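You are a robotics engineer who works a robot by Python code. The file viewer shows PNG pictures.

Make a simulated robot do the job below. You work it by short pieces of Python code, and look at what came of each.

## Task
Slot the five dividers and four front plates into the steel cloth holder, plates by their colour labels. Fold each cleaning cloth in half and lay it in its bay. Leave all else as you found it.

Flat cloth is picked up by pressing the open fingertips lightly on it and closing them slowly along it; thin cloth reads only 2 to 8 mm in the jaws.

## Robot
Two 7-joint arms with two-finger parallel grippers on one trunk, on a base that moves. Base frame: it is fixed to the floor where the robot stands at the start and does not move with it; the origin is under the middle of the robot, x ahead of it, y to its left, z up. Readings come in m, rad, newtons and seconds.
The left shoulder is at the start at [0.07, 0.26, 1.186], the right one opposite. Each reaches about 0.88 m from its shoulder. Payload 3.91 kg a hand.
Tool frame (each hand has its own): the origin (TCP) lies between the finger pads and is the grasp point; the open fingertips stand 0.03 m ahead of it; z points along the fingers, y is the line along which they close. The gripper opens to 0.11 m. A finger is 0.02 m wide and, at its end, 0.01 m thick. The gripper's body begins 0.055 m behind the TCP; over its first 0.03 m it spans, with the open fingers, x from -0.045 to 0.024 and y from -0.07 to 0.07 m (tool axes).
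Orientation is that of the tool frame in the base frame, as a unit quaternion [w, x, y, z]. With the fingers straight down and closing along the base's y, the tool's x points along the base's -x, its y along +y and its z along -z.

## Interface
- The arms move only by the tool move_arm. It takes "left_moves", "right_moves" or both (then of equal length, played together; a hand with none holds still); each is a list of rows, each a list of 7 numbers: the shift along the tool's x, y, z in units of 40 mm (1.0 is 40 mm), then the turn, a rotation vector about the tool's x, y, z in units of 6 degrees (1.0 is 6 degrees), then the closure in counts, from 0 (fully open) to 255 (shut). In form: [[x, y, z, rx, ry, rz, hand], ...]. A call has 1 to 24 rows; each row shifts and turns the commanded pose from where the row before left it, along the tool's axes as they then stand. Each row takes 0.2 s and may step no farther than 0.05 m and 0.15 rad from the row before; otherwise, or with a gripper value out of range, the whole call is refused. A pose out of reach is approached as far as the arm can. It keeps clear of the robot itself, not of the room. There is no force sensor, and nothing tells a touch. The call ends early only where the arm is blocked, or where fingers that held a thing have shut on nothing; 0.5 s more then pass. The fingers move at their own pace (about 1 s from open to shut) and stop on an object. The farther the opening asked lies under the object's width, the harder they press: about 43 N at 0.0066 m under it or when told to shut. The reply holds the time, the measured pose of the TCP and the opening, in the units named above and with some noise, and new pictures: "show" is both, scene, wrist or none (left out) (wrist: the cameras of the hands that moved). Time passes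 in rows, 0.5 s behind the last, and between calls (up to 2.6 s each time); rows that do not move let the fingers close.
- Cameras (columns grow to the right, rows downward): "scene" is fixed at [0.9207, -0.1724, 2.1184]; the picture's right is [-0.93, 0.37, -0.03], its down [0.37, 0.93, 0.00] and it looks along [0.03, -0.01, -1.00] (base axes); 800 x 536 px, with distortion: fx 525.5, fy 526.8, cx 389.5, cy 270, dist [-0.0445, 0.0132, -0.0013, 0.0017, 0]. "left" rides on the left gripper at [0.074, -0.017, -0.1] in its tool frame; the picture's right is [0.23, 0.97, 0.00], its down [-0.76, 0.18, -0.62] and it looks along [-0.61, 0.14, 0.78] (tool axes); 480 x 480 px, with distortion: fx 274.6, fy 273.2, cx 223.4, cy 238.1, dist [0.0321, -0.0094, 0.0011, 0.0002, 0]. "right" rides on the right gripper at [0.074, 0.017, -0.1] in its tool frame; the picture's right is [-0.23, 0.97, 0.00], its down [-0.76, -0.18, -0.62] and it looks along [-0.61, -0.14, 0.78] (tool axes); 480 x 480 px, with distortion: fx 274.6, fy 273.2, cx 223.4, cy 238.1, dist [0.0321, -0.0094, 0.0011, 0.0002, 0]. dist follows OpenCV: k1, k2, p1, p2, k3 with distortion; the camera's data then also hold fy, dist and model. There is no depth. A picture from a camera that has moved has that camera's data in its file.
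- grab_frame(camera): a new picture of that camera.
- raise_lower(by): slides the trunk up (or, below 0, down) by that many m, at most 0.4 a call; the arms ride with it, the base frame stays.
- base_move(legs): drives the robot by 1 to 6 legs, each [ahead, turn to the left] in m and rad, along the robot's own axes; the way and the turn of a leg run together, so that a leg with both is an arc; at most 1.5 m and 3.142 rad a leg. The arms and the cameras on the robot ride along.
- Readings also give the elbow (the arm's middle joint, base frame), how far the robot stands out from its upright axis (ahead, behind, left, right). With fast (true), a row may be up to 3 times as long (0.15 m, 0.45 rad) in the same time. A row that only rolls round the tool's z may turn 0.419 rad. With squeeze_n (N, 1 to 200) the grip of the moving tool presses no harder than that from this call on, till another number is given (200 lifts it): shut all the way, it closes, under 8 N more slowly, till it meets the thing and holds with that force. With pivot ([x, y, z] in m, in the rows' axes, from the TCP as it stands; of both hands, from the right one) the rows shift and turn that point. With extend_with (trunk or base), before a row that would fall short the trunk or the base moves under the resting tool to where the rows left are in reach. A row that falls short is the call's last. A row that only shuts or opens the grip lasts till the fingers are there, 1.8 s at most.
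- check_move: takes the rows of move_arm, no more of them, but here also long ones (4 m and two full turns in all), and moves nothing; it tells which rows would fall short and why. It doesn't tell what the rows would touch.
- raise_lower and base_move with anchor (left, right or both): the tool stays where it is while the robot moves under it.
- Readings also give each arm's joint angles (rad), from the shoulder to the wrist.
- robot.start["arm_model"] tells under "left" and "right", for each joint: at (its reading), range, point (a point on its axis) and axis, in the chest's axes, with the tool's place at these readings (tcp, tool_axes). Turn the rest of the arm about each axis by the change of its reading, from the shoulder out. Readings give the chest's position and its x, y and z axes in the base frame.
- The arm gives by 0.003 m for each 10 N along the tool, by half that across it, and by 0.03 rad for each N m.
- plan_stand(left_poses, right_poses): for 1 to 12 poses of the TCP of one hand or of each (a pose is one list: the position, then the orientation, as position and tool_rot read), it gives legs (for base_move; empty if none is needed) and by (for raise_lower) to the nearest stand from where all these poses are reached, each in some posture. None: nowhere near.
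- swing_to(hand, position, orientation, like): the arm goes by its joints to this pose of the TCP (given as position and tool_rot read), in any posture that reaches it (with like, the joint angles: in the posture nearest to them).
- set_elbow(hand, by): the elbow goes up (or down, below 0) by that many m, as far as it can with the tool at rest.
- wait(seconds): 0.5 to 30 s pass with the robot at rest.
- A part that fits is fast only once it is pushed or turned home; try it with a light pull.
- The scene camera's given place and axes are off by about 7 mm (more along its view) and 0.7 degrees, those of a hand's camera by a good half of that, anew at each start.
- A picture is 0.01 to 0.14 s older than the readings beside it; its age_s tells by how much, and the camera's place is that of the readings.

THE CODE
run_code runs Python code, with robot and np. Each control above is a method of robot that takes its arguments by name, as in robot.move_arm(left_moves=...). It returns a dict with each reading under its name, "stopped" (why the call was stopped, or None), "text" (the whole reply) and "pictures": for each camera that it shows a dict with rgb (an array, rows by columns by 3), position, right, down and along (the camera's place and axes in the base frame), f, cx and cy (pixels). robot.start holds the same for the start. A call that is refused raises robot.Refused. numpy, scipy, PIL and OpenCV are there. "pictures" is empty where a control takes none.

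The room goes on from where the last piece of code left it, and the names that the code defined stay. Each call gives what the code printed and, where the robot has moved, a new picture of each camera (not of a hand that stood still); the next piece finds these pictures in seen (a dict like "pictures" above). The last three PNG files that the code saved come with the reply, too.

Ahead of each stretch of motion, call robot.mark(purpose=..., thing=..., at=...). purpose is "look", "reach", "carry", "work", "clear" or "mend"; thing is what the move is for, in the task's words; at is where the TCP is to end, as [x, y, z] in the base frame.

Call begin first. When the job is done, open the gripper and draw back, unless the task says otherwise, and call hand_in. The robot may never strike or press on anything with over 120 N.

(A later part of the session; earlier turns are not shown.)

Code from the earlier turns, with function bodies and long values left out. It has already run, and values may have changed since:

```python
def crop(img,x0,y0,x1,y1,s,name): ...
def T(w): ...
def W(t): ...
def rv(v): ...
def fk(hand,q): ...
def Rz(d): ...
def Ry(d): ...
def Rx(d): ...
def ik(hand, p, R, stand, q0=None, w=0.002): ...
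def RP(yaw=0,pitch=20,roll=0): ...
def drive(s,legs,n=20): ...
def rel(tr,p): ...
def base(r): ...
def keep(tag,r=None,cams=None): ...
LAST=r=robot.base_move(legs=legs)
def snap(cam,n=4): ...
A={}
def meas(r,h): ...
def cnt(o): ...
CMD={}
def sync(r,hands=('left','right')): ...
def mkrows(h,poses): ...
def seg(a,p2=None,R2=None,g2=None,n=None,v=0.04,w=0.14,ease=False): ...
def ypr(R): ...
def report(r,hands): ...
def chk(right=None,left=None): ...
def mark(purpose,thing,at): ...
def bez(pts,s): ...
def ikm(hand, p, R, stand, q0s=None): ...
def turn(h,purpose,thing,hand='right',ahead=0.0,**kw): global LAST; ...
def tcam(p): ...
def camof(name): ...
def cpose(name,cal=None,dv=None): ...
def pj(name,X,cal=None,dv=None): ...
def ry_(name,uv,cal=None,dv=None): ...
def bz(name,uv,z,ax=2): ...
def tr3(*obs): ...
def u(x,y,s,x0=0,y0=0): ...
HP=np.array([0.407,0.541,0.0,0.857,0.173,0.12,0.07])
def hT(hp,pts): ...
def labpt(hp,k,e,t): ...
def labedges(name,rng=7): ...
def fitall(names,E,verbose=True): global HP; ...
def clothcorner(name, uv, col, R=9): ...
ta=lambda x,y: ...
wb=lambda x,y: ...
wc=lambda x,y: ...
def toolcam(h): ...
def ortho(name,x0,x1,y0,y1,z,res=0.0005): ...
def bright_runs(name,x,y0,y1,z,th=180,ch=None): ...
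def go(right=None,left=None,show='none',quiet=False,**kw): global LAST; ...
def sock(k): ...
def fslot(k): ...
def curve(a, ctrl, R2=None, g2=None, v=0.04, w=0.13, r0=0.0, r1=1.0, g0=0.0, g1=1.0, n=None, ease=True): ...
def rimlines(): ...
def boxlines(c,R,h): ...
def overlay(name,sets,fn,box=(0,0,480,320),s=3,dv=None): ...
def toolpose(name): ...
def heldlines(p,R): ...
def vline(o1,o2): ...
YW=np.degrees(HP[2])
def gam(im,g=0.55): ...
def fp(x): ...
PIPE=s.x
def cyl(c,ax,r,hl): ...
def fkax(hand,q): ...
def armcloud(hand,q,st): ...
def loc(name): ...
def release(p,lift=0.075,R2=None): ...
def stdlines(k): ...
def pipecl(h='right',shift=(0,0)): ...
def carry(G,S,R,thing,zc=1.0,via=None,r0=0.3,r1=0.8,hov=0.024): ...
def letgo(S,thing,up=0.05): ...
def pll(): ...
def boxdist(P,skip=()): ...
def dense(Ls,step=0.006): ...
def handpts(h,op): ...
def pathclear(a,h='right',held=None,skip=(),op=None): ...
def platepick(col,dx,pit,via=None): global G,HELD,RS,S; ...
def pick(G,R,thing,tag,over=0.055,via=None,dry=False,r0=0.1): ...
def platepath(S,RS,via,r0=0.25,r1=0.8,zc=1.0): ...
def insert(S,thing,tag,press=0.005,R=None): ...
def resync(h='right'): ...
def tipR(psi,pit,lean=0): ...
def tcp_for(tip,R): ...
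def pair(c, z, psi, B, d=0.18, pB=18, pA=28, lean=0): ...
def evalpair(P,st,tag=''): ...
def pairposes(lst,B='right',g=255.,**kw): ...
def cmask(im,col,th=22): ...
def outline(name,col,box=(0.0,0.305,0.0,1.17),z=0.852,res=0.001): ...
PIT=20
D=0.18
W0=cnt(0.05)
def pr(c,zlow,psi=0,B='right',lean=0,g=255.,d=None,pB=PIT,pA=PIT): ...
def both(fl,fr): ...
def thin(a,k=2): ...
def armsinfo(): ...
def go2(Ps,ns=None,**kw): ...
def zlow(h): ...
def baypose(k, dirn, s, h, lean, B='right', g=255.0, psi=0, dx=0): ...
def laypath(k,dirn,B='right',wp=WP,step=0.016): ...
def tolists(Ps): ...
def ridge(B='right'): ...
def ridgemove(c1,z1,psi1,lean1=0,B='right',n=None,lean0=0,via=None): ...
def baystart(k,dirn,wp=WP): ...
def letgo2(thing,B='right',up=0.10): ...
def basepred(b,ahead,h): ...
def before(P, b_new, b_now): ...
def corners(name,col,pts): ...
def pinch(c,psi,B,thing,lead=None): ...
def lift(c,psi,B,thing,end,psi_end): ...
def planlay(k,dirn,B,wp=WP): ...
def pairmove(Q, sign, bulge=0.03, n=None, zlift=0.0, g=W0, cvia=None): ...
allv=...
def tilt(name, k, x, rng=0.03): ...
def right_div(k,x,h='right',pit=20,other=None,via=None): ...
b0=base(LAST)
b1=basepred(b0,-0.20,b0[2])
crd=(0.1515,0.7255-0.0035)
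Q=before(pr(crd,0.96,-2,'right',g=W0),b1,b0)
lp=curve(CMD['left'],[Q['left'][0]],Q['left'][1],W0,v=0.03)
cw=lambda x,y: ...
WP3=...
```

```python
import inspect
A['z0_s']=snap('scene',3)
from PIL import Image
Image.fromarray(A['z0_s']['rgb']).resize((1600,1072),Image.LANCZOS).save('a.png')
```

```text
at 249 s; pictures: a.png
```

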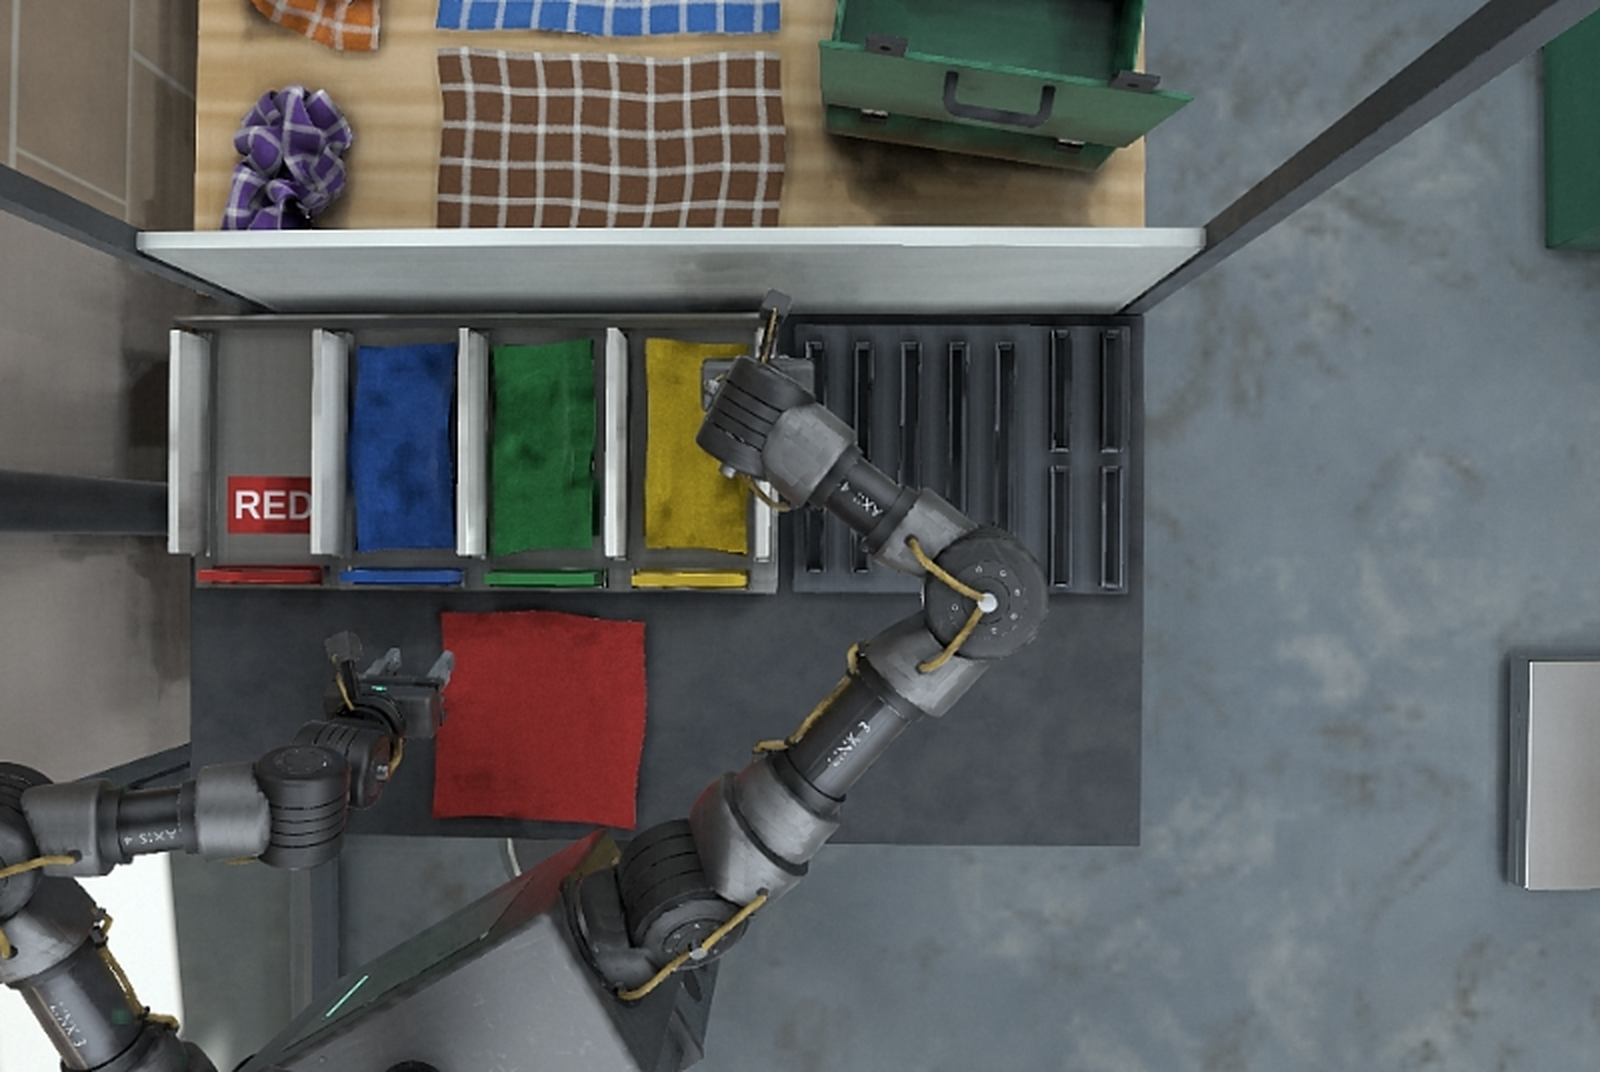

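```python
a=curve(CMD['right'],[np.array([0.50,0.62,1.005]),Q['right'][0]],Q['right'][1],W0)
print(len(a),pathclear(a,'right'))
t=robot.check_move(right_moves=mkrows('right',a))['text'];print(t)
armsinfo()
b=base(LAST);print(b,basepred(b,-0.20,31))
evalpair({h:Q[h][:2] for h in Q},b,'before')
if 'every row' in t and pathclear(a,'right')[0]>0.012:
    mark('reach','red cloth',Q['right'][0]);go(right=a);armsinfo()
```

```text
11 (0.0269, 'board', [0.553, 0.461, 0.992])
every row is in reach
left maxY [0.14 1.13 1.29] maxX [0.3  0.87 1.11] pipe 0.217
right maxY [0.56 0.51 1.05] maxX [0.62 0.41 1.11] pipe 0.686
(np.float64(-0.13756578138608772), np.float64(0.6972551133608694), np.float64(31.079461756603173), np.float64(1.1842)) (np.float64(-0.3089277575677388), np.float64(0.594128653498265), 31, np.float64(1.1842))
before r [2.13, 0.21, -2.22, 1.97, -1.12, 0.05, 0.65] e0.000 m0.35 l [2.09, -0.19, -1.84, 2.09, -1.06, -0.08, 0.14] e0.000 m0.21 arms 0.014 chest 0.021 maxY 1.12 pipe 0.231
right p [0.4069 0.8215 0.991 ] ypr [-2.12 19.97  0.06] open 0.05 err mm [-0.5 -0.8 -0.6] deg [ 0.06  0.02 -0.12] q [2.058, 0.255, -2.093, 1.96, -1.251, 0.014, 0.637] elb [0.38 0.63 1.35]
t 251.5 stopped None chest z 1.1848
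left maxY [0.14 1.13 1.29] maxX [0.3  0.87 1.11] pipe 0.217
right maxY [0.32 0.89 1.25] maxX [0.48 0.83 1.11] pipe 0.313
at 251 s; pictures: scene, right
```

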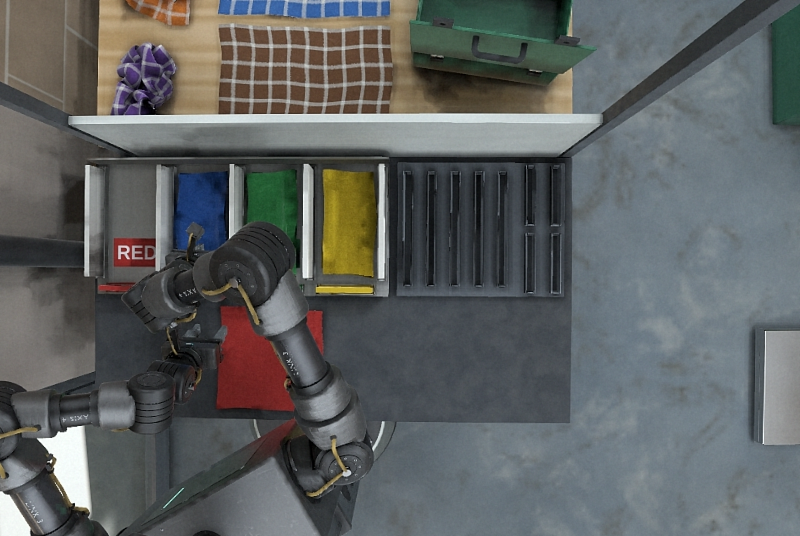

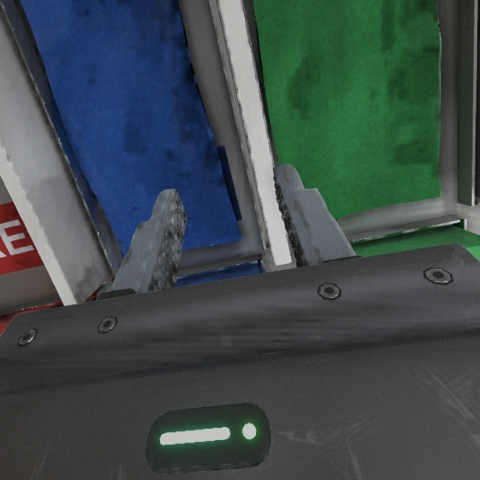

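```python
b=base(LAST);e=basepred(b,-0.20,b[2])
mark('reach','red cloth',CMD['right'][0]+[e[0]-b[0],e[1]-b[1],0])
LAST=r=robot.base_move(legs=[[-0.20,0.0]]);sync(r);print(np.round(base(r),4),r['stopped']);report(r,('left','right'))
for c,s in(('right','r'),('left','l'),('scene','s')): A['z1_'+s]=snap(c,4)
im=np.hstack([A['z1_l']['rgb'],A['z1_r']['rgb']]);Image.fromarray(im).resize((1920,960),Image.LANCZOS).save('a.png')
```

```text
[-0.3086  0.5945 30.9693  1.1848] None
left p [0.0565 0.7245 0.9911] ypr [-2.05 20.15 -0.08] open 0.05 err mm [0. 0. 0.] deg [0. 0. 0.] q [1.981, -0.175, -1.731, 2.089, -1.213, -0.113, 0.129] elb [-0.04  0.95  1.33]
right p [0.2359 0.7178 0.9906] ypr [-2.28 19.97  0.09] open 0.05 err mm [0. 0. 0.] deg [0. 0. 0.] q [2.059, 0.255, -2.093, 1.962, -1.251, 0.014, 0.635] elb [0.21 0.52 1.35]
t 253.7 stopped None chest z 1.1848
at 254 s; pictures: scene, right, left, a.png
```

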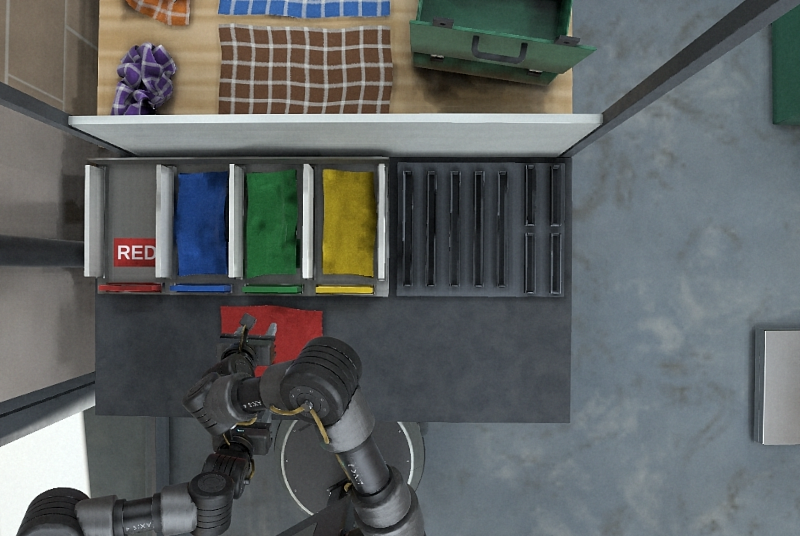

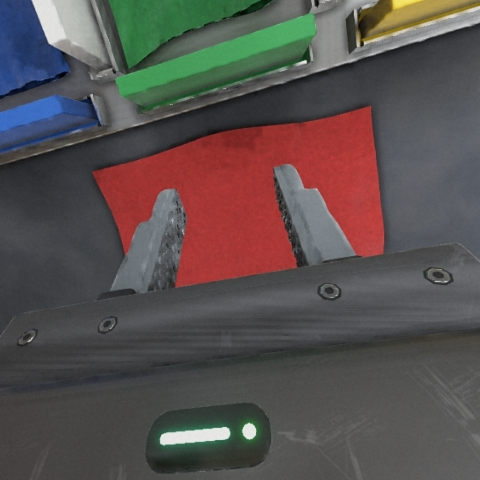

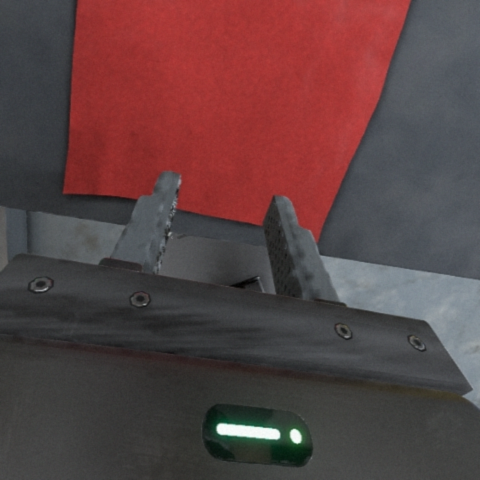

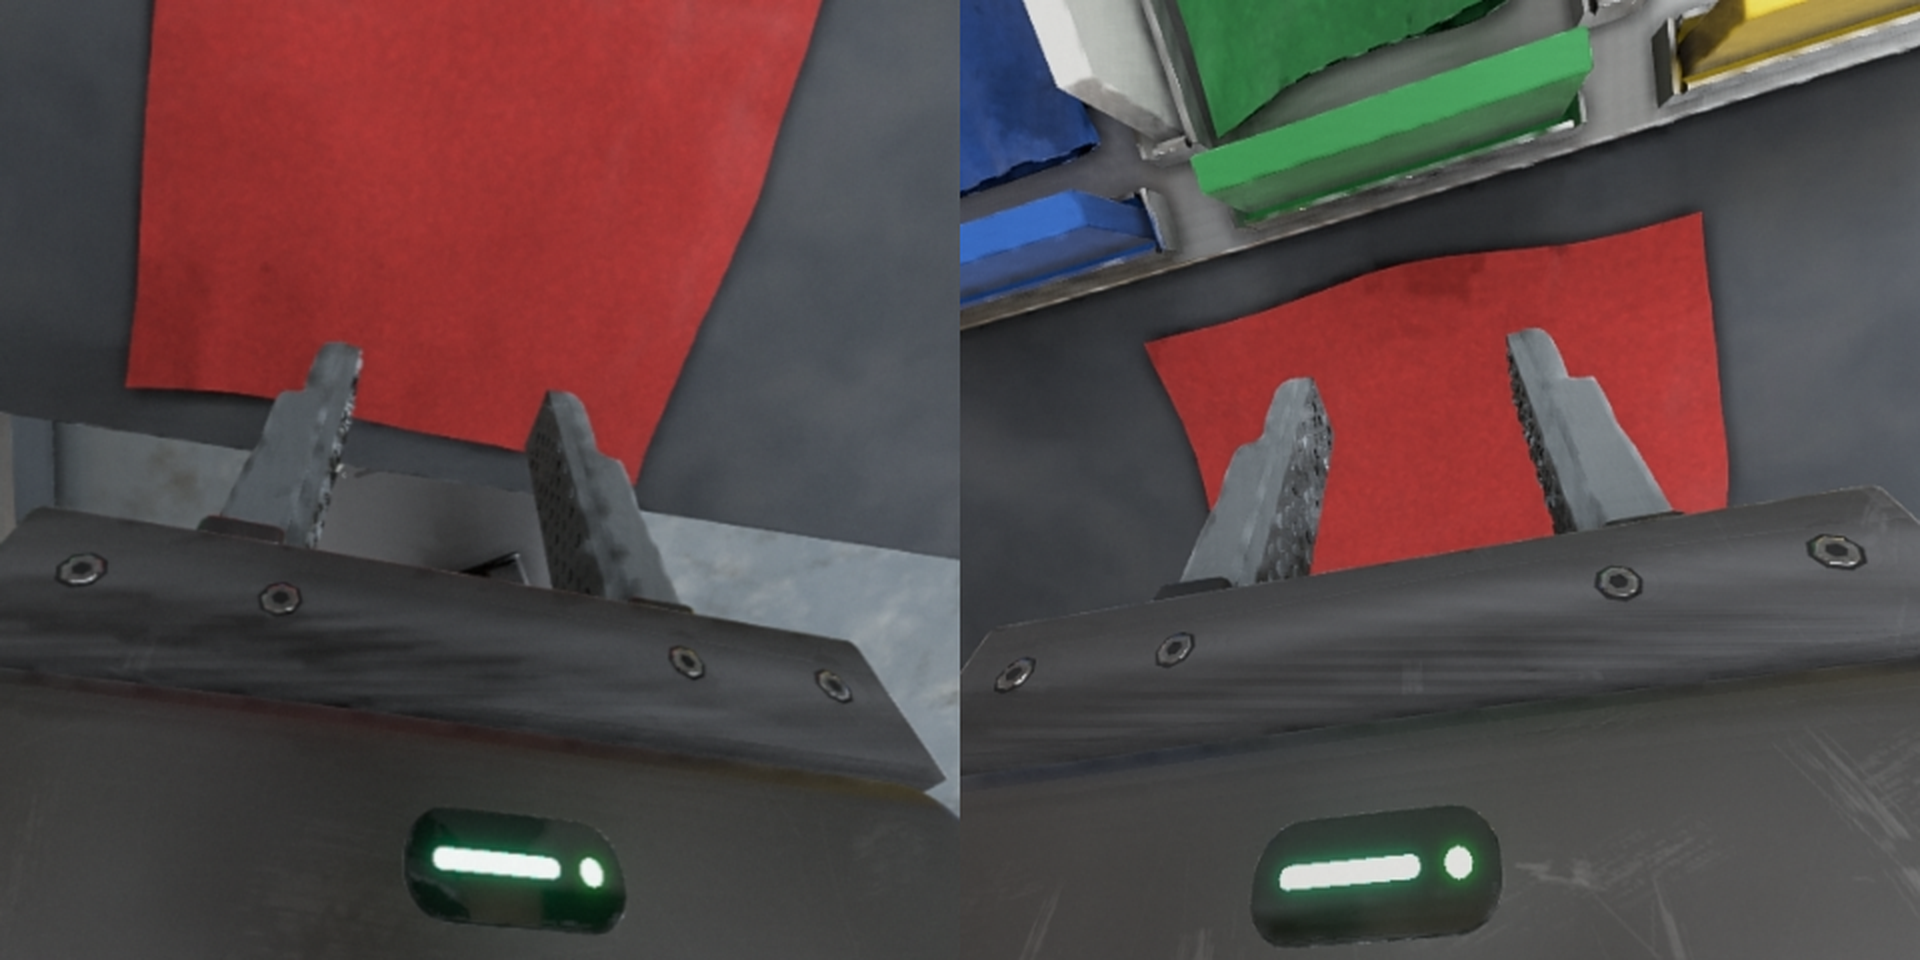

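```python
print(corners('z1_r','red',[(93,172),(371,106)]).round(4))
print(corners('z1_l','red',[(63,193)]).round(4))
print(bz('z1_l',[(77,0),(72,80),(68,130),(411,0),(378,104),(350,163),(320,238)],0.852).round(4))
print(bz('z1_r',[(111,205),(124,250),(379,180),(384,250),(225,131)],0.852).round(4))
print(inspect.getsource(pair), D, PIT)
```

```text
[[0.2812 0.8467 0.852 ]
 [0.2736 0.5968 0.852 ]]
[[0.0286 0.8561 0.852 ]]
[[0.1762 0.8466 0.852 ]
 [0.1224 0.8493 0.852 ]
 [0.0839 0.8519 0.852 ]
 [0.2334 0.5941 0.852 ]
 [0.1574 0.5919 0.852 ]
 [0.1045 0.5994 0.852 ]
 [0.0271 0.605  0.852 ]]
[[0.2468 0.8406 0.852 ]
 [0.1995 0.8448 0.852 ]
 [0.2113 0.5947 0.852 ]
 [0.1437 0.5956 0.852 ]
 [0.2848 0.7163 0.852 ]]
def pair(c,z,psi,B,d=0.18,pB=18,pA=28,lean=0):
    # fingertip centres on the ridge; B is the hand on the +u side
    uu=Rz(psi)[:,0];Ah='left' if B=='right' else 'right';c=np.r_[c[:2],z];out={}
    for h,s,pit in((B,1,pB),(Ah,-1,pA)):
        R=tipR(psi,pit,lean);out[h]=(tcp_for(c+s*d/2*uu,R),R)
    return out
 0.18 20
at 254 s; pictures: none, as the robot has not moved
```

```python
crd=(0.152,0.7215);prd=-1.4
pinch(crd,prd,'right','red cloth')
print(LAST['left_opening'],LAST['right_opening'])
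```

```text
right p [0.2357 0.7188 0.8826] ypr [-1.54 20.2   0.09] open 0.0502 err mm [-1.  -0.6  2.5] deg [ 0.08 -0.2  -0.14] q [1.838, 0.213, -2.192, 1.887, -1.164, -0.204, 0.625] elb [0.23 0.55 1.27]
left p [0.0555 0.7234 0.883 ] ypr [-1.3  20.29 -0.02] open 0.05 err mm [-1.3 -0.4  2.9] deg [-0.03 -0.29  0.1 ] q [1.745, -0.239, -1.93, 2.011, -1.166, -0.363, 0.087] elb [-0.02  0.94  1.24]
t 255.3 stopped None chest z 1.1846
0.8514 0.851
right p [0.2351 0.7192 0.8826] ypr [-1.08 20.39  0.3 ] open 0.002 err mm [-1.6 -0.2  2.5] deg [ 0.29 -0.39  0.32] q [1.838, 0.215, -2.19, 1.892, -1.164, -0.211, 0.623] elb [0.23 0.55 1.27]
left p [0.0553 0.7237 0.883 ] ypr [-1.26 20.16  0.2 ] open 0.002 err mm [-1.5 -0.2  2.9] deg [ 0.19 -0.17  0.14] q [1.747, -0.243, -1.93, 2.009, -1.171, -0.358, 0.089] elb [-0.02  0.93  1.24]
t 259.7 stopped None chest z 1.1844
0.002 0.002
at 260 s; pictures: scene, right, left
```

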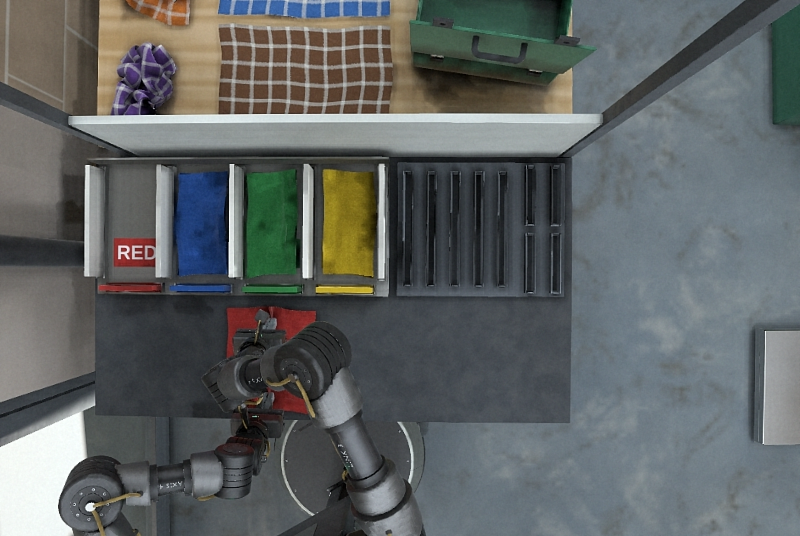

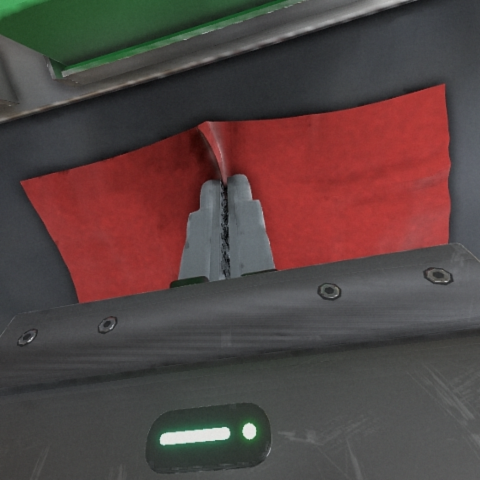

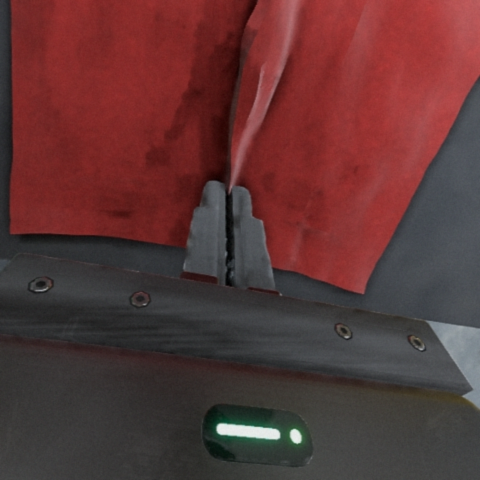

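```python
from scipy.optimize import least_squares
b=base(LAST);tg=(-0.135,0.78,42.)
def sol(tg,th1):
    f=lambda x:(drive((b[0],b[1],np.radians(b[2])),[[x[0],np.radians(th1)],[x[1],np.radians(tg[2]-b[2]-th1)]])[-1][:2]-tg[:2])
    s=least_squares(f,[0.1,0.15]);return s.x,s.cost
for th1 in(18,20,22,24,26,28): print(th1,sol(tg,th1))
print(baystart(3,1,WP3))
st=(*tg,b[3])
for rel,ps in(((0.48,-0.15),-7),((0.50,-0.2),-9),((0.52,-0.24),-10),((0.54,-0.28),-11)):
    c_now=np.array([b[0],b[1]])+(Rz(b[2])@[*rel,0])[:2];c_new=np.array(tg[:2])+(Rz(tg[2])@[*rel,0])[:2]
    print(rel,c_now.round(3),c_new.round(3))
    evalpair({h:v[:2] for h,v in pr(c_new,1.05,ps+11).items()},st,'new')
for w in WP3[[0,3,6,9]]: evalpair({h:v[:2] for h,v in baypose(3,1,*w).items()},st,str(w))
```

```text
18 (array([-0.0564,  0.3119]), np.float64(1.2907376256249249e-20))
20 (array([-0.0098,  0.2658]), np.float64(1.0503887552096936e-19))
22 (array([0.0369, 0.2196]), np.float64(2.661980217118992e-19))
24 (array([0.0837, 0.1733]), np.float64(1.1834068255901984e-19))
26 (array([0.1307, 0.1269]), np.float64(2.4221001554620077e-19))
28 (array([0.1777, 0.0804]), np.float64(3.3219527610466967e-19))
(array([0.4784, 0.9343, 0.    ]), np.float64(1.041), np.float64(0.22882123509200045), np.float64(-18.0))
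(0.48, -0.15) [0.178 0.712] [0.322 0.99 ]
new r [2.33, 0.25, -2.24, 1.89, -1.14, 0.28, 0.57] e0.000 m0.32 l [2.28, -0.12, -1.79, 1.96, -0.97, 0.18, -0.06] e0.000 m0.28 arms 0.017 chest 0.020 maxY 1.24 pipe 0.140
(0.5, -0.2) [0.221 0.68 ] [0.37  0.966]
new r [2.31, 0.35, -2.28, 1.83, -1.18, 0.25, 0.45] e0.000 m0.29 l [2.22, -0.22, -1.78, 1.75, -1.01, 0.22, -0.2] e0.000 m0.18 arms 0.018 chest 0.013 maxY 1.22 pipe 0.168
(0.52, -0.24) [0.259 0.656] [0.412 0.95 ]
new r [2.29, 0.42, -2.3, 1.75, -1.21, 0.24, 0.32] e0.000 m0.26 l [2.17, -0.31, -1.77, 1.53, -1.06, 0.26, -0.33] e0.000 m0.09 arms 0.017 chest 0.008 maxY 1.19 pipe 0.188
(0.54, -0.28) [0.297 0.632] [0.454 0.933]
new r [2.26, 0.48, -2.31, 1.65, -1.23, 0.23, 0.19] e0.000 m0.24 l [2.05, -0.4, -1.66, 1.26, -1.22, 0.22, -0.55] e0.003 m0.00 arms 0.016 chest 0.004 maxY 1.17 pipe 0.204
[-0.042  0.188 18.   ] r [2.15, 0.21, -2.47, 1.28, -1.38, 0.41, -0.08] e0.000 m0.09 l [1.98, -0.29, -1.76, 1.24, -0.91, 0.38, -0.5] e0.000 m0.11 arms 0.012 chest 0.019 maxY 1.22 pipe 0.134
[ 0.015  0.125 15.   ] r [1.97, 0.13, -2.41, 1.09, -1.34, 0.36, -0.06] e0.000 m0.13 l [1.84, -0.22, -1.79, 1.24, -0.95, 0.26, -0.65] e0.000 m0.18 arms 0.013 chest 0.035 maxY 1.25 pipe 0.092
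[0.068 0.036 6.   ] r [1.77, 0.14, -2.27, 0.97, -1.21, 0.19, -0.01] e0.000 m0.25 l [1.67, -0.22, -1.82, 1.17, -1.02, 0.04, -0.84] e0.000 m0.18 arms 0.019 chest 0.043 maxY 1.25 pipe 0.078
[ 0.1235  0.007  -1.    ] r [1.67, 0.06, -2.25, 0.77, -1.11, 0.19, -0.03] e0.000 m0.27 l [1.62, -0.2, -1.86, 1.11, -1.04, -0.04, -0.96] e0.000 m0.20 arms 0.020 chest 0.046 maxY 1.26 pipe 0.040
at 260 s; pictures: none, as the robot has not moved
```

```python
rel=(0.49,-0.175)
c_now=np.array([b[0],b[1]])+(Rz(b[2])@[*rel,0])[:2];print(c_now)
lift(crd,prd,'right','red cloth',c_now,-8)
armsinfo();print(ridge('right'))
```

```text
[0.1997 0.6959]
right p [0.2829 0.6832 1.0823] ypr [-7.59 19.99  0.18] open 0.002 err mm [-0.7 -0.9  0.7] deg [ 0.18 -0.02  0.41] q [2.262, 0.347, -2.147, 1.862, -1.274, 0.225, 0.49] elb [0.19 0.47 1.4 ]
left p [0.1046 0.7085 1.082 ] ypr [-7.85 20.25  0.21] open 0.002 err mm [-0.8 -0.7  0.4] deg [ 0.18 -0.27  0.15] q [2.161, -0.159, -1.67, 1.855, -1.143, 0.15, -0.152] elb [-0.07  0.93  1.39]
t 262.6 stopped None chest z 1.1847
left maxY [-0.06  1.01  1.36] maxX [0.18 0.74 1.2 ] pipe 0.444
right maxY [0.23 0.75 1.17] maxX [0.35 0.68 1.2 ] pipe 0.466
(array([0.1997, 0.6959, 1.05  ]), np.float64(-7.999999999999967), np.float64(0.18))
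at 263 s; pictures: scene, right, left
```

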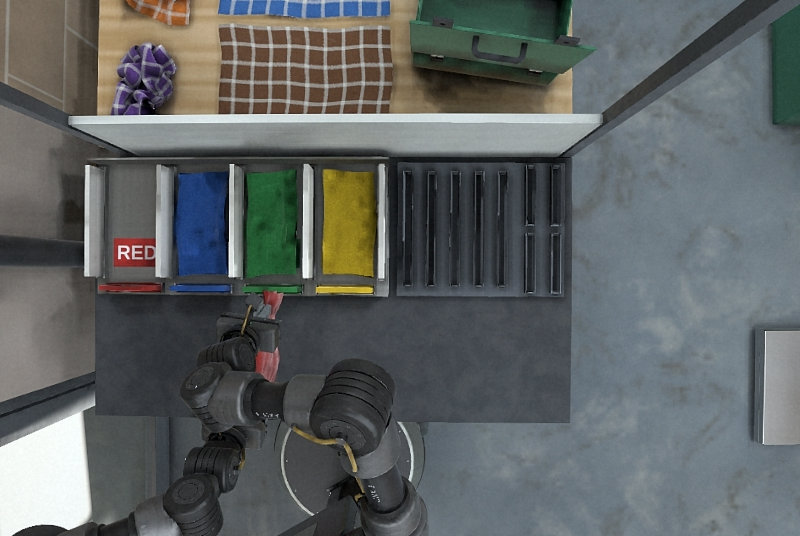

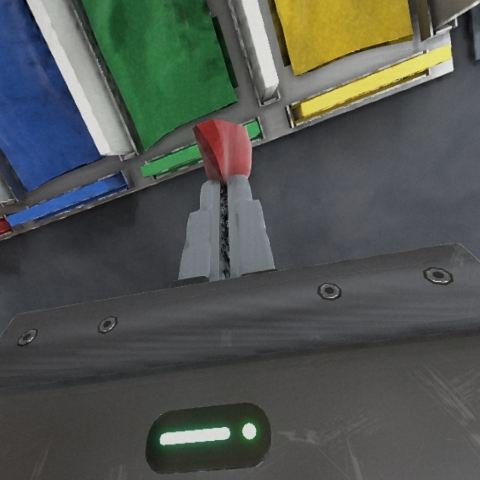

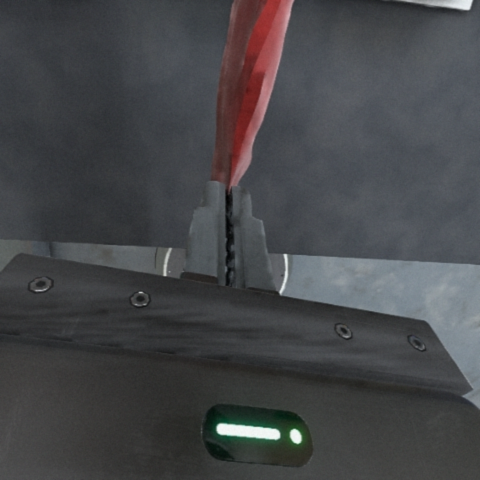

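```python
b=base(LAST);x,_=sol(tg,24);legs=[[float(x[0]),float(np.radians(24))],[float(x[1]),float(np.radians(tg[2]-b[2]-24))]];print(legs)
path=drive((b[0],b[1],np.radians(b[2])),legs,n=8);worst=[]
for p in path:
    st=(p[0],p[1],np.degrees(p[2]),b[3])
    C=np.concatenate([v for h in('left','right') for v in armcloud(h,LAST[h+'_joint angles'],st).values()])
    worst.append((C[:,1].max(),C[:,0].max(),(np.linalg.norm(C[:,:2]-PIPE[:2],axis=1)-PIPE[2]).min()))
worst=np.array(worst);print(worst.max(0),worst.min(0))
assert worst[:,0].max()<1.26 and worst[:,2].min()>0.05
e=np.array([tg[0],tg[1],0])+Rz(tg[2]-b[2])@(CMD['right'][0]-[b[0],b[1],0])
mark('carry','red cloth',e)
LAST=r=robot.base_move(legs=legs);sync(r);print(np.round(base(r),4),r['stopped'],[l for l in r['text'].split('\n') if l.split(':')[0] not in robot.start]);report(r,('left','right'));armsinfo();print(ridge('right'))
```

```text
[[0.0734005865295578, 0.4188790204786391], [0.18269911604739608, -0.22635623086249979]]
[1.2397 0.5003 0.4303] [1.0292 0.3345 0.1541]
[-0.1385  0.7801 42.3858  1.1848] None []
left p [0.2447 0.9749 1.0825] ypr [ 3.48 20.04  0.  ] open 0.002 err mm [0. 0. 0.] deg [0. 0. 0.] q [2.157, -0.155, -1.67, 1.852, -1.143, 0.155, -0.157] elb [0.03 1.16 1.39]
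right p [0.4243 0.9852 1.0831] ypr [ 3.75 20.1   0.05] open 0.002 err mm [0. 0. 0.] deg [0. 0. 0.] q [2.26, 0.346, -2.145, 1.862, -1.276, 0.225, 0.49] elb [0.38 0.76 1.4 ]
t 266.8 stopped None chest z 1.1848
left maxY [0.03 1.24 1.36] maxX [0.31 0.97 1.2 ] pipe 0.195
right maxY [0.42 1.05 1.14] maxX [0.5  0.95 1.2 ] pipe 0.151
(array([0.3398, 0.9804, 1.0512]), np.float64(3.302702174824095), np.float64(0.17999483215628662))
at 267 s; pictures: scene, right, left
```

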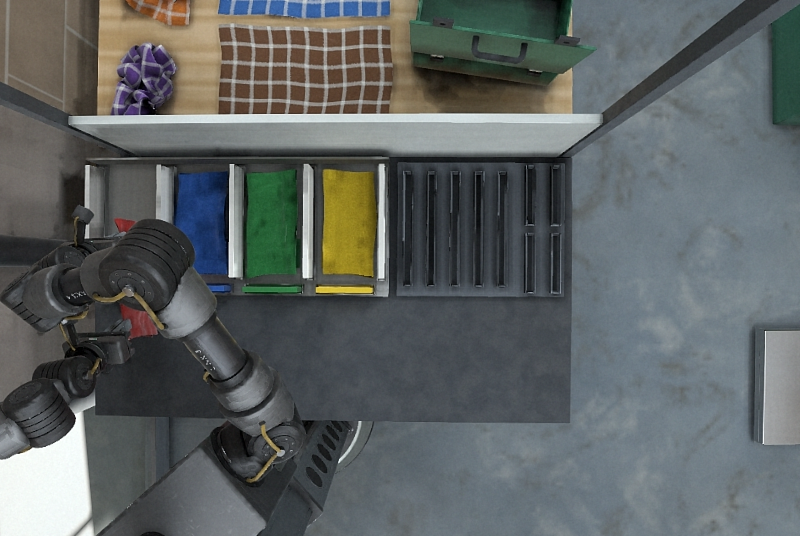

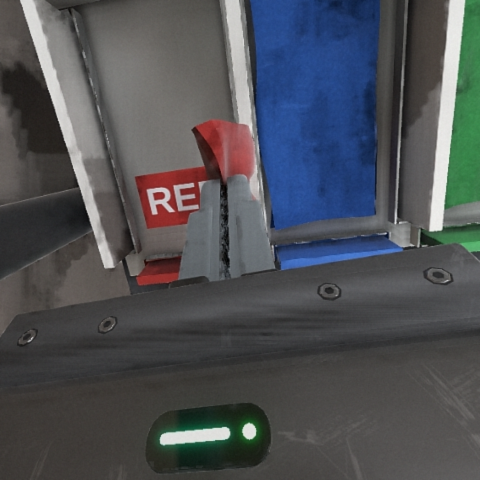

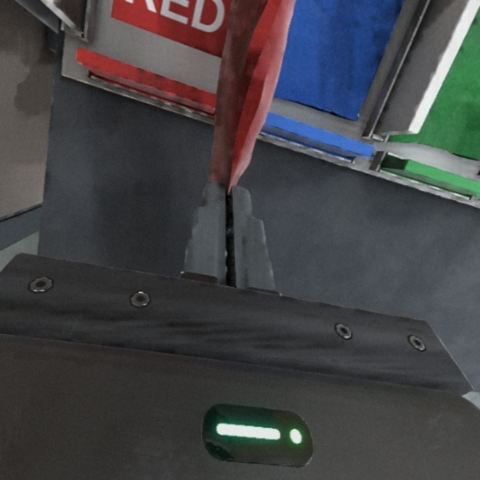

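```python
for c,s in(('right','r'),('left','l')): A['z2_'+s]=snap(c,4)
overlay('z2_r',[(allv,(255,0,255))],'a.png',box=(0,0,480,300),s=3)
mv=planlay(3,1,'right',WP3)
st=base(LAST)
for i in range(0,len(mv['left']),3): evalpair({h:mv[h][i][:2] for h in mv},st,str(i))
evalpair({h:mv[h][-1][:2] for h in mv},st,'end')
```

```text
6 18 (array([0.3398, 0.9804, 1.0512]), np.float64(3.302702174824095), np.float64(0.17999483215628662))
left (0.0169, 'div4', [0.383, 1.089, 0.893]) (0.0115, 'div4')
right (0.0138, 'div4', [0.563, 1.1, 0.892]) (0.0108, 'div4')
every row is in reach
0 l [2.22, -0.17, -1.78, 1.8, -0.98, 0.21, -0.17] e0.000 m0.23 r [2.31, 0.3, -2.28, 1.82, -1.18, 0.28, 0.46] e0.000 m0.28 arms 0.016 chest 0.017 maxY 1.23 pipe 0.151
3 l [2.04, -0.24, -1.75, 1.42, -0.95, 0.3, -0.41] e0.000 m0.16 r [2.21, 0.26, -2.41, 1.49, -1.31, 0.37, 0.11] e0.000 m0.16 arms 0.014 chest 0.019 maxY 1.23 pipe 0.138
6 l [1.94, -0.31, -1.76, 1.21, -0.92, 0.35, -0.54] e0.000 m0.09 r [2.11, 0.23, -2.46, 1.29, -1.37, 0.37, -0.07] e0.000 m0.10 arms 0.013 chest 0.021 maxY 1.21 pipe 0.134
9 l [1.86, -0.27, -1.77, 1.21, -0.94, 0.29, -0.61] e0.000 m0.13 r [2.02, 0.19, -2.43, 1.19, -1.35, 0.35, -0.06] e0.000 m0.12 arms 0.013 chest 0.030 maxY 1.23 pipe 0.112
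12 l [1.82, -0.23, -1.8, 1.2, -0.96, 0.25, -0.7] e0.000 m0.17 r [1.94, 0.13, -2.4, 1.05, -1.32, 0.35, -0.07] e0.000 m0.14 arms 0.013 chest 0.036 maxY 1.25 pipe 0.085
15 l [1.74, -0.23, -1.81, 1.18, -0.99, 0.16, -0.78] e0.000 m0.17 r [1.85, 0.13, -2.34, 0.99, -1.27, 0.27, -0.04] e0.000 m0.20 arms 0.016 chest 0.040 maxY 1.25 pipe 0.078
18 l [1.65, -0.24, -1.81, 1.13, -1.03, 0.04, -0.87] e0.000 m0.16 r [1.76, 0.15, -2.27, 0.96, -1.21, 0.18, -0.02] e0.000 m0.26 arms 0.019 chest 0.042 maxY 1.25 pipe 0.077
21 l [1.61, -0.23, -1.84, 1.08, -1.05, -0.03, -0.96] e0.000 m0.17 r [1.68, 0.11, -2.22, 0.84, -1.13, 0.15, -0.03] e0.000 m0.33 arms 0.020 chest 0.043 maxY 1.25 pipe 0.053
end l [1.61, -0.22, -1.85, 1.07, -1.05, -0.03, -0.99] e0.000 m0.19 r [1.67, 0.07, -2.25, 0.76, -1.1, 0.19, -0.04] e0.000 m0.26 arms 0.020 chest 0.044 maxY 1.26 pipe 0.040
at 269 s; pictures: scene, a.png
```

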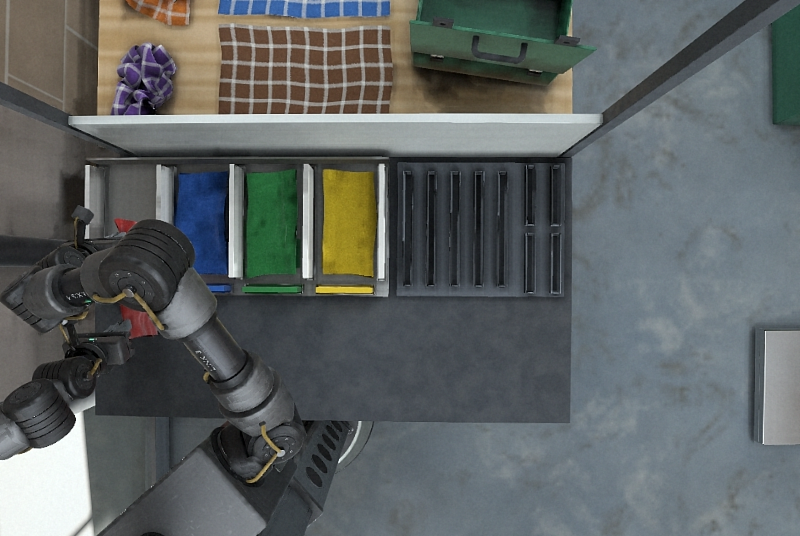

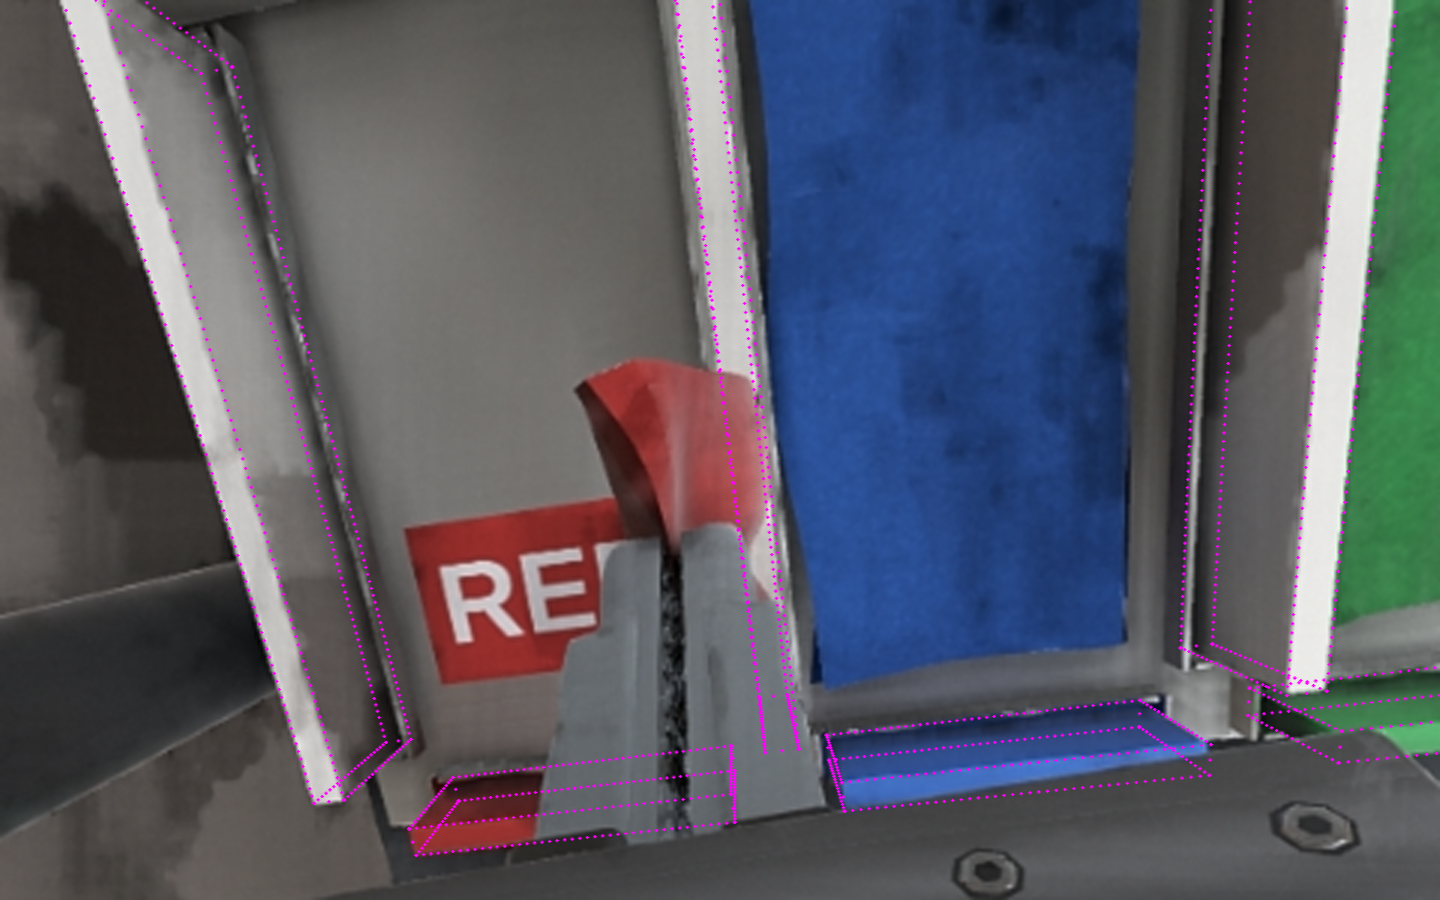

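```python
def room():
    C=np.concatenate([v for h in('left','right') for v in armcloud(h,LAST[h+'_joint angles'],base(LAST)).values()])
    return C[:,1].max(),(np.linalg.norm(C[:,:2]-PIPE[:2],axis=1)-PIPE[2]).min()
mark('carry','red cloth',mv['right'][-1][0])
go(**{h:v[:13] for h,v in mv.items()});rm=room();print(rm)
if rm[0]<1.266 and rm[1]>0.062:
    go(**{h:v[13:] for h,v in mv.items()});print(room());armsinfo();print(zlow('left'),zlow('right'))
```

```text
right p [0.5632 1.0098 0.9979] ypr [  0.33  19.81 -13.86] open 0.002 err mm [ 0.3 -0.1 -0.6] deg [-0.03  0.18  0.06] q [1.955, 0.119, -2.447, 1.065, -1.285, 0.384, -0.045] elb [0.37 0.86 1.3 ]
left p [0.3838 1.0095 0.9982] ypr [  0.31  20.13 -13.8 ] open 0.002 err mm [ 1.   0.3 -0.3] deg [ 0.04 -0.13  0.11] q [1.855, -0.237, -1.859, 1.227, -0.89, 0.281, -0.648] elb [0.08 1.17 1.28]
t 272.1 stopped None chest z 1.1842
(np.float64(1.2474116270641724), np.float64(0.08716820423994229))
right p [0.563  1.0999 0.8908] ypr [ 0.43 19.92  1.19] open 0.002 err mm [ 0.5  0.2 -0.8] deg [0.19 0.08 0.2 ] q [1.662, 0.079, -2.217, 0.761, -1.119, 0.169, -0.059] elb [0.37 0.89 1.2 ]
left p [0.3829 1.0992 0.891 ] ypr [ 0.34 19.93  1.04] open 0.002 err mm [ 0.4  0.2 -0.6] deg [0.04 0.07 0.11] q [1.726, -0.255, -2.098, 1.138, -0.853, 0.119, -0.806] elb [0.08 1.17 1.23]
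t 274.8 stopped None chest z 1.1855
(np.float64(1.2533464074462513), np.float64(0.03927271700593941))
left maxY [0.08 1.25 1.21] maxX [0.45 1.09 1.01] pipe 0.039
right maxY [0.52 1.16 0.94] maxX [0.63 1.06 1.01] pipe 0.053
0.8593 0.8591
at 275 s; pictures: scene, right, left
```

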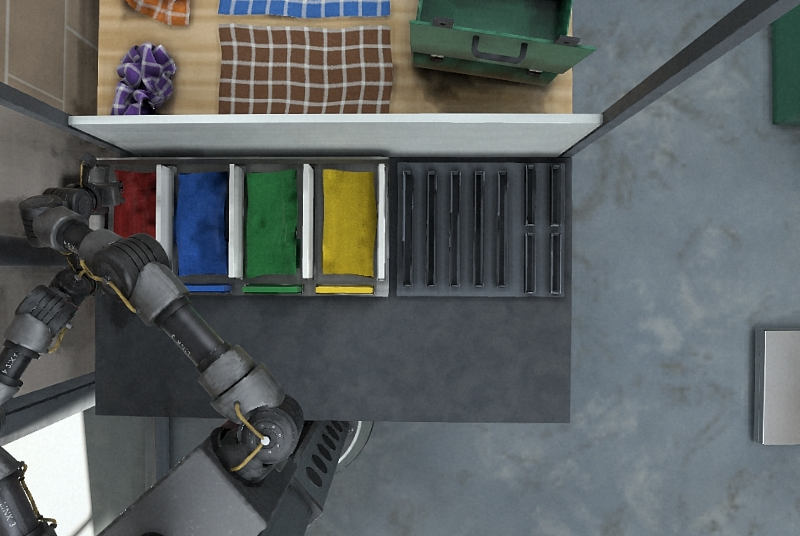

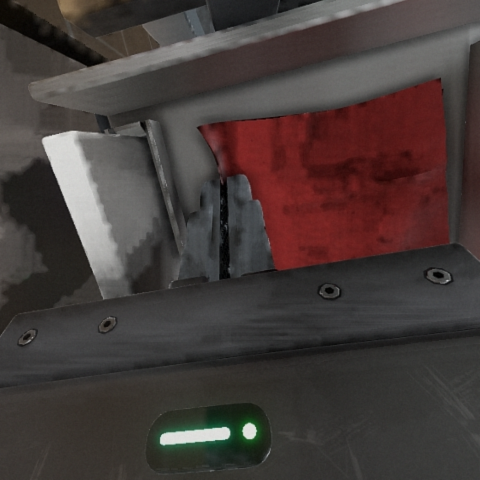

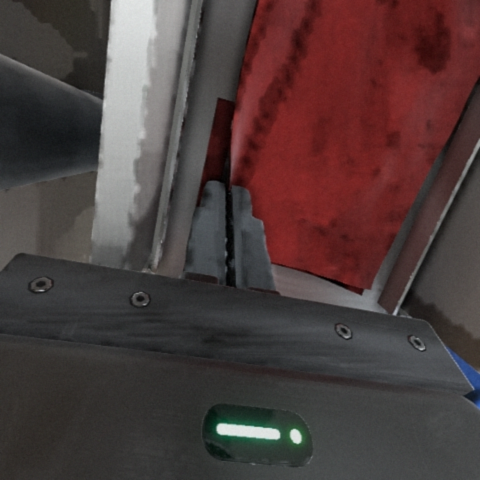

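```python
letgo2('red cloth','right');print(room())
for c,s in(('right','r'),('left','l'),('scene','s')): A['z3_'+s]=snap(c,4)
overlay('z3_r',[(allv,(255,0,255))],'a.png',box=(0,0,480,300),s=3)
overlay('z3_l',[(allv,(255,0,255))],'b.png',box=(0,0,480,340),s=3)
for k in range(5): print(k,tilt('z3_s',k,0.58),tilt('z0_s',k,0.58))
```

```text
right p [0.5635 1.1006 0.9903] ypr [ 0.43 19.92  1.19] open 0.018 err mm [ 1.   0.9 -1.3] deg [0.19 0.08 0.2 ] q [1.827, 0.084, -2.183, 0.789, -1.253, 0.25, -0.108] elb [0.37 0.88 1.26]
left p [0.3836 1.0991 0.9909] ypr [ 0.33 19.78  1.01] open 0.018 err mm [ 1.1  0.2 -0.7] deg [0.01 0.22 0.11] q [1.918, -0.234, -2.023, 1.189, -0.934, 0.257, -0.768] elb [0.07 1.17 1.3 ]
t 276.9 stopped None chest z 1.185
(np.float64(1.2508931248722708), np.float64(0.039331353370782064))
0 (np.float64(6.4), np.float64(-8.0)) (np.float64(9.6), np.float64(-13.4))
1 (np.float64(7.4), np.float64(-15.8)) (np.float64(7.4), np.float64(-15.4))
2 (np.float64(6.2), np.float64(-22.8)) (np.float64(6.2), np.float64(-22.6))
3 (np.float64(6.2), np.float64(-25.6)) (np.float64(5.6), np.float64(-23.2))
4 (np.float64(16.8), np.float64(-30.0)) (np.float64(5.8), np.float64(-29.0))
at 277 s; pictures: scene, right, left, a.png, b.png
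```

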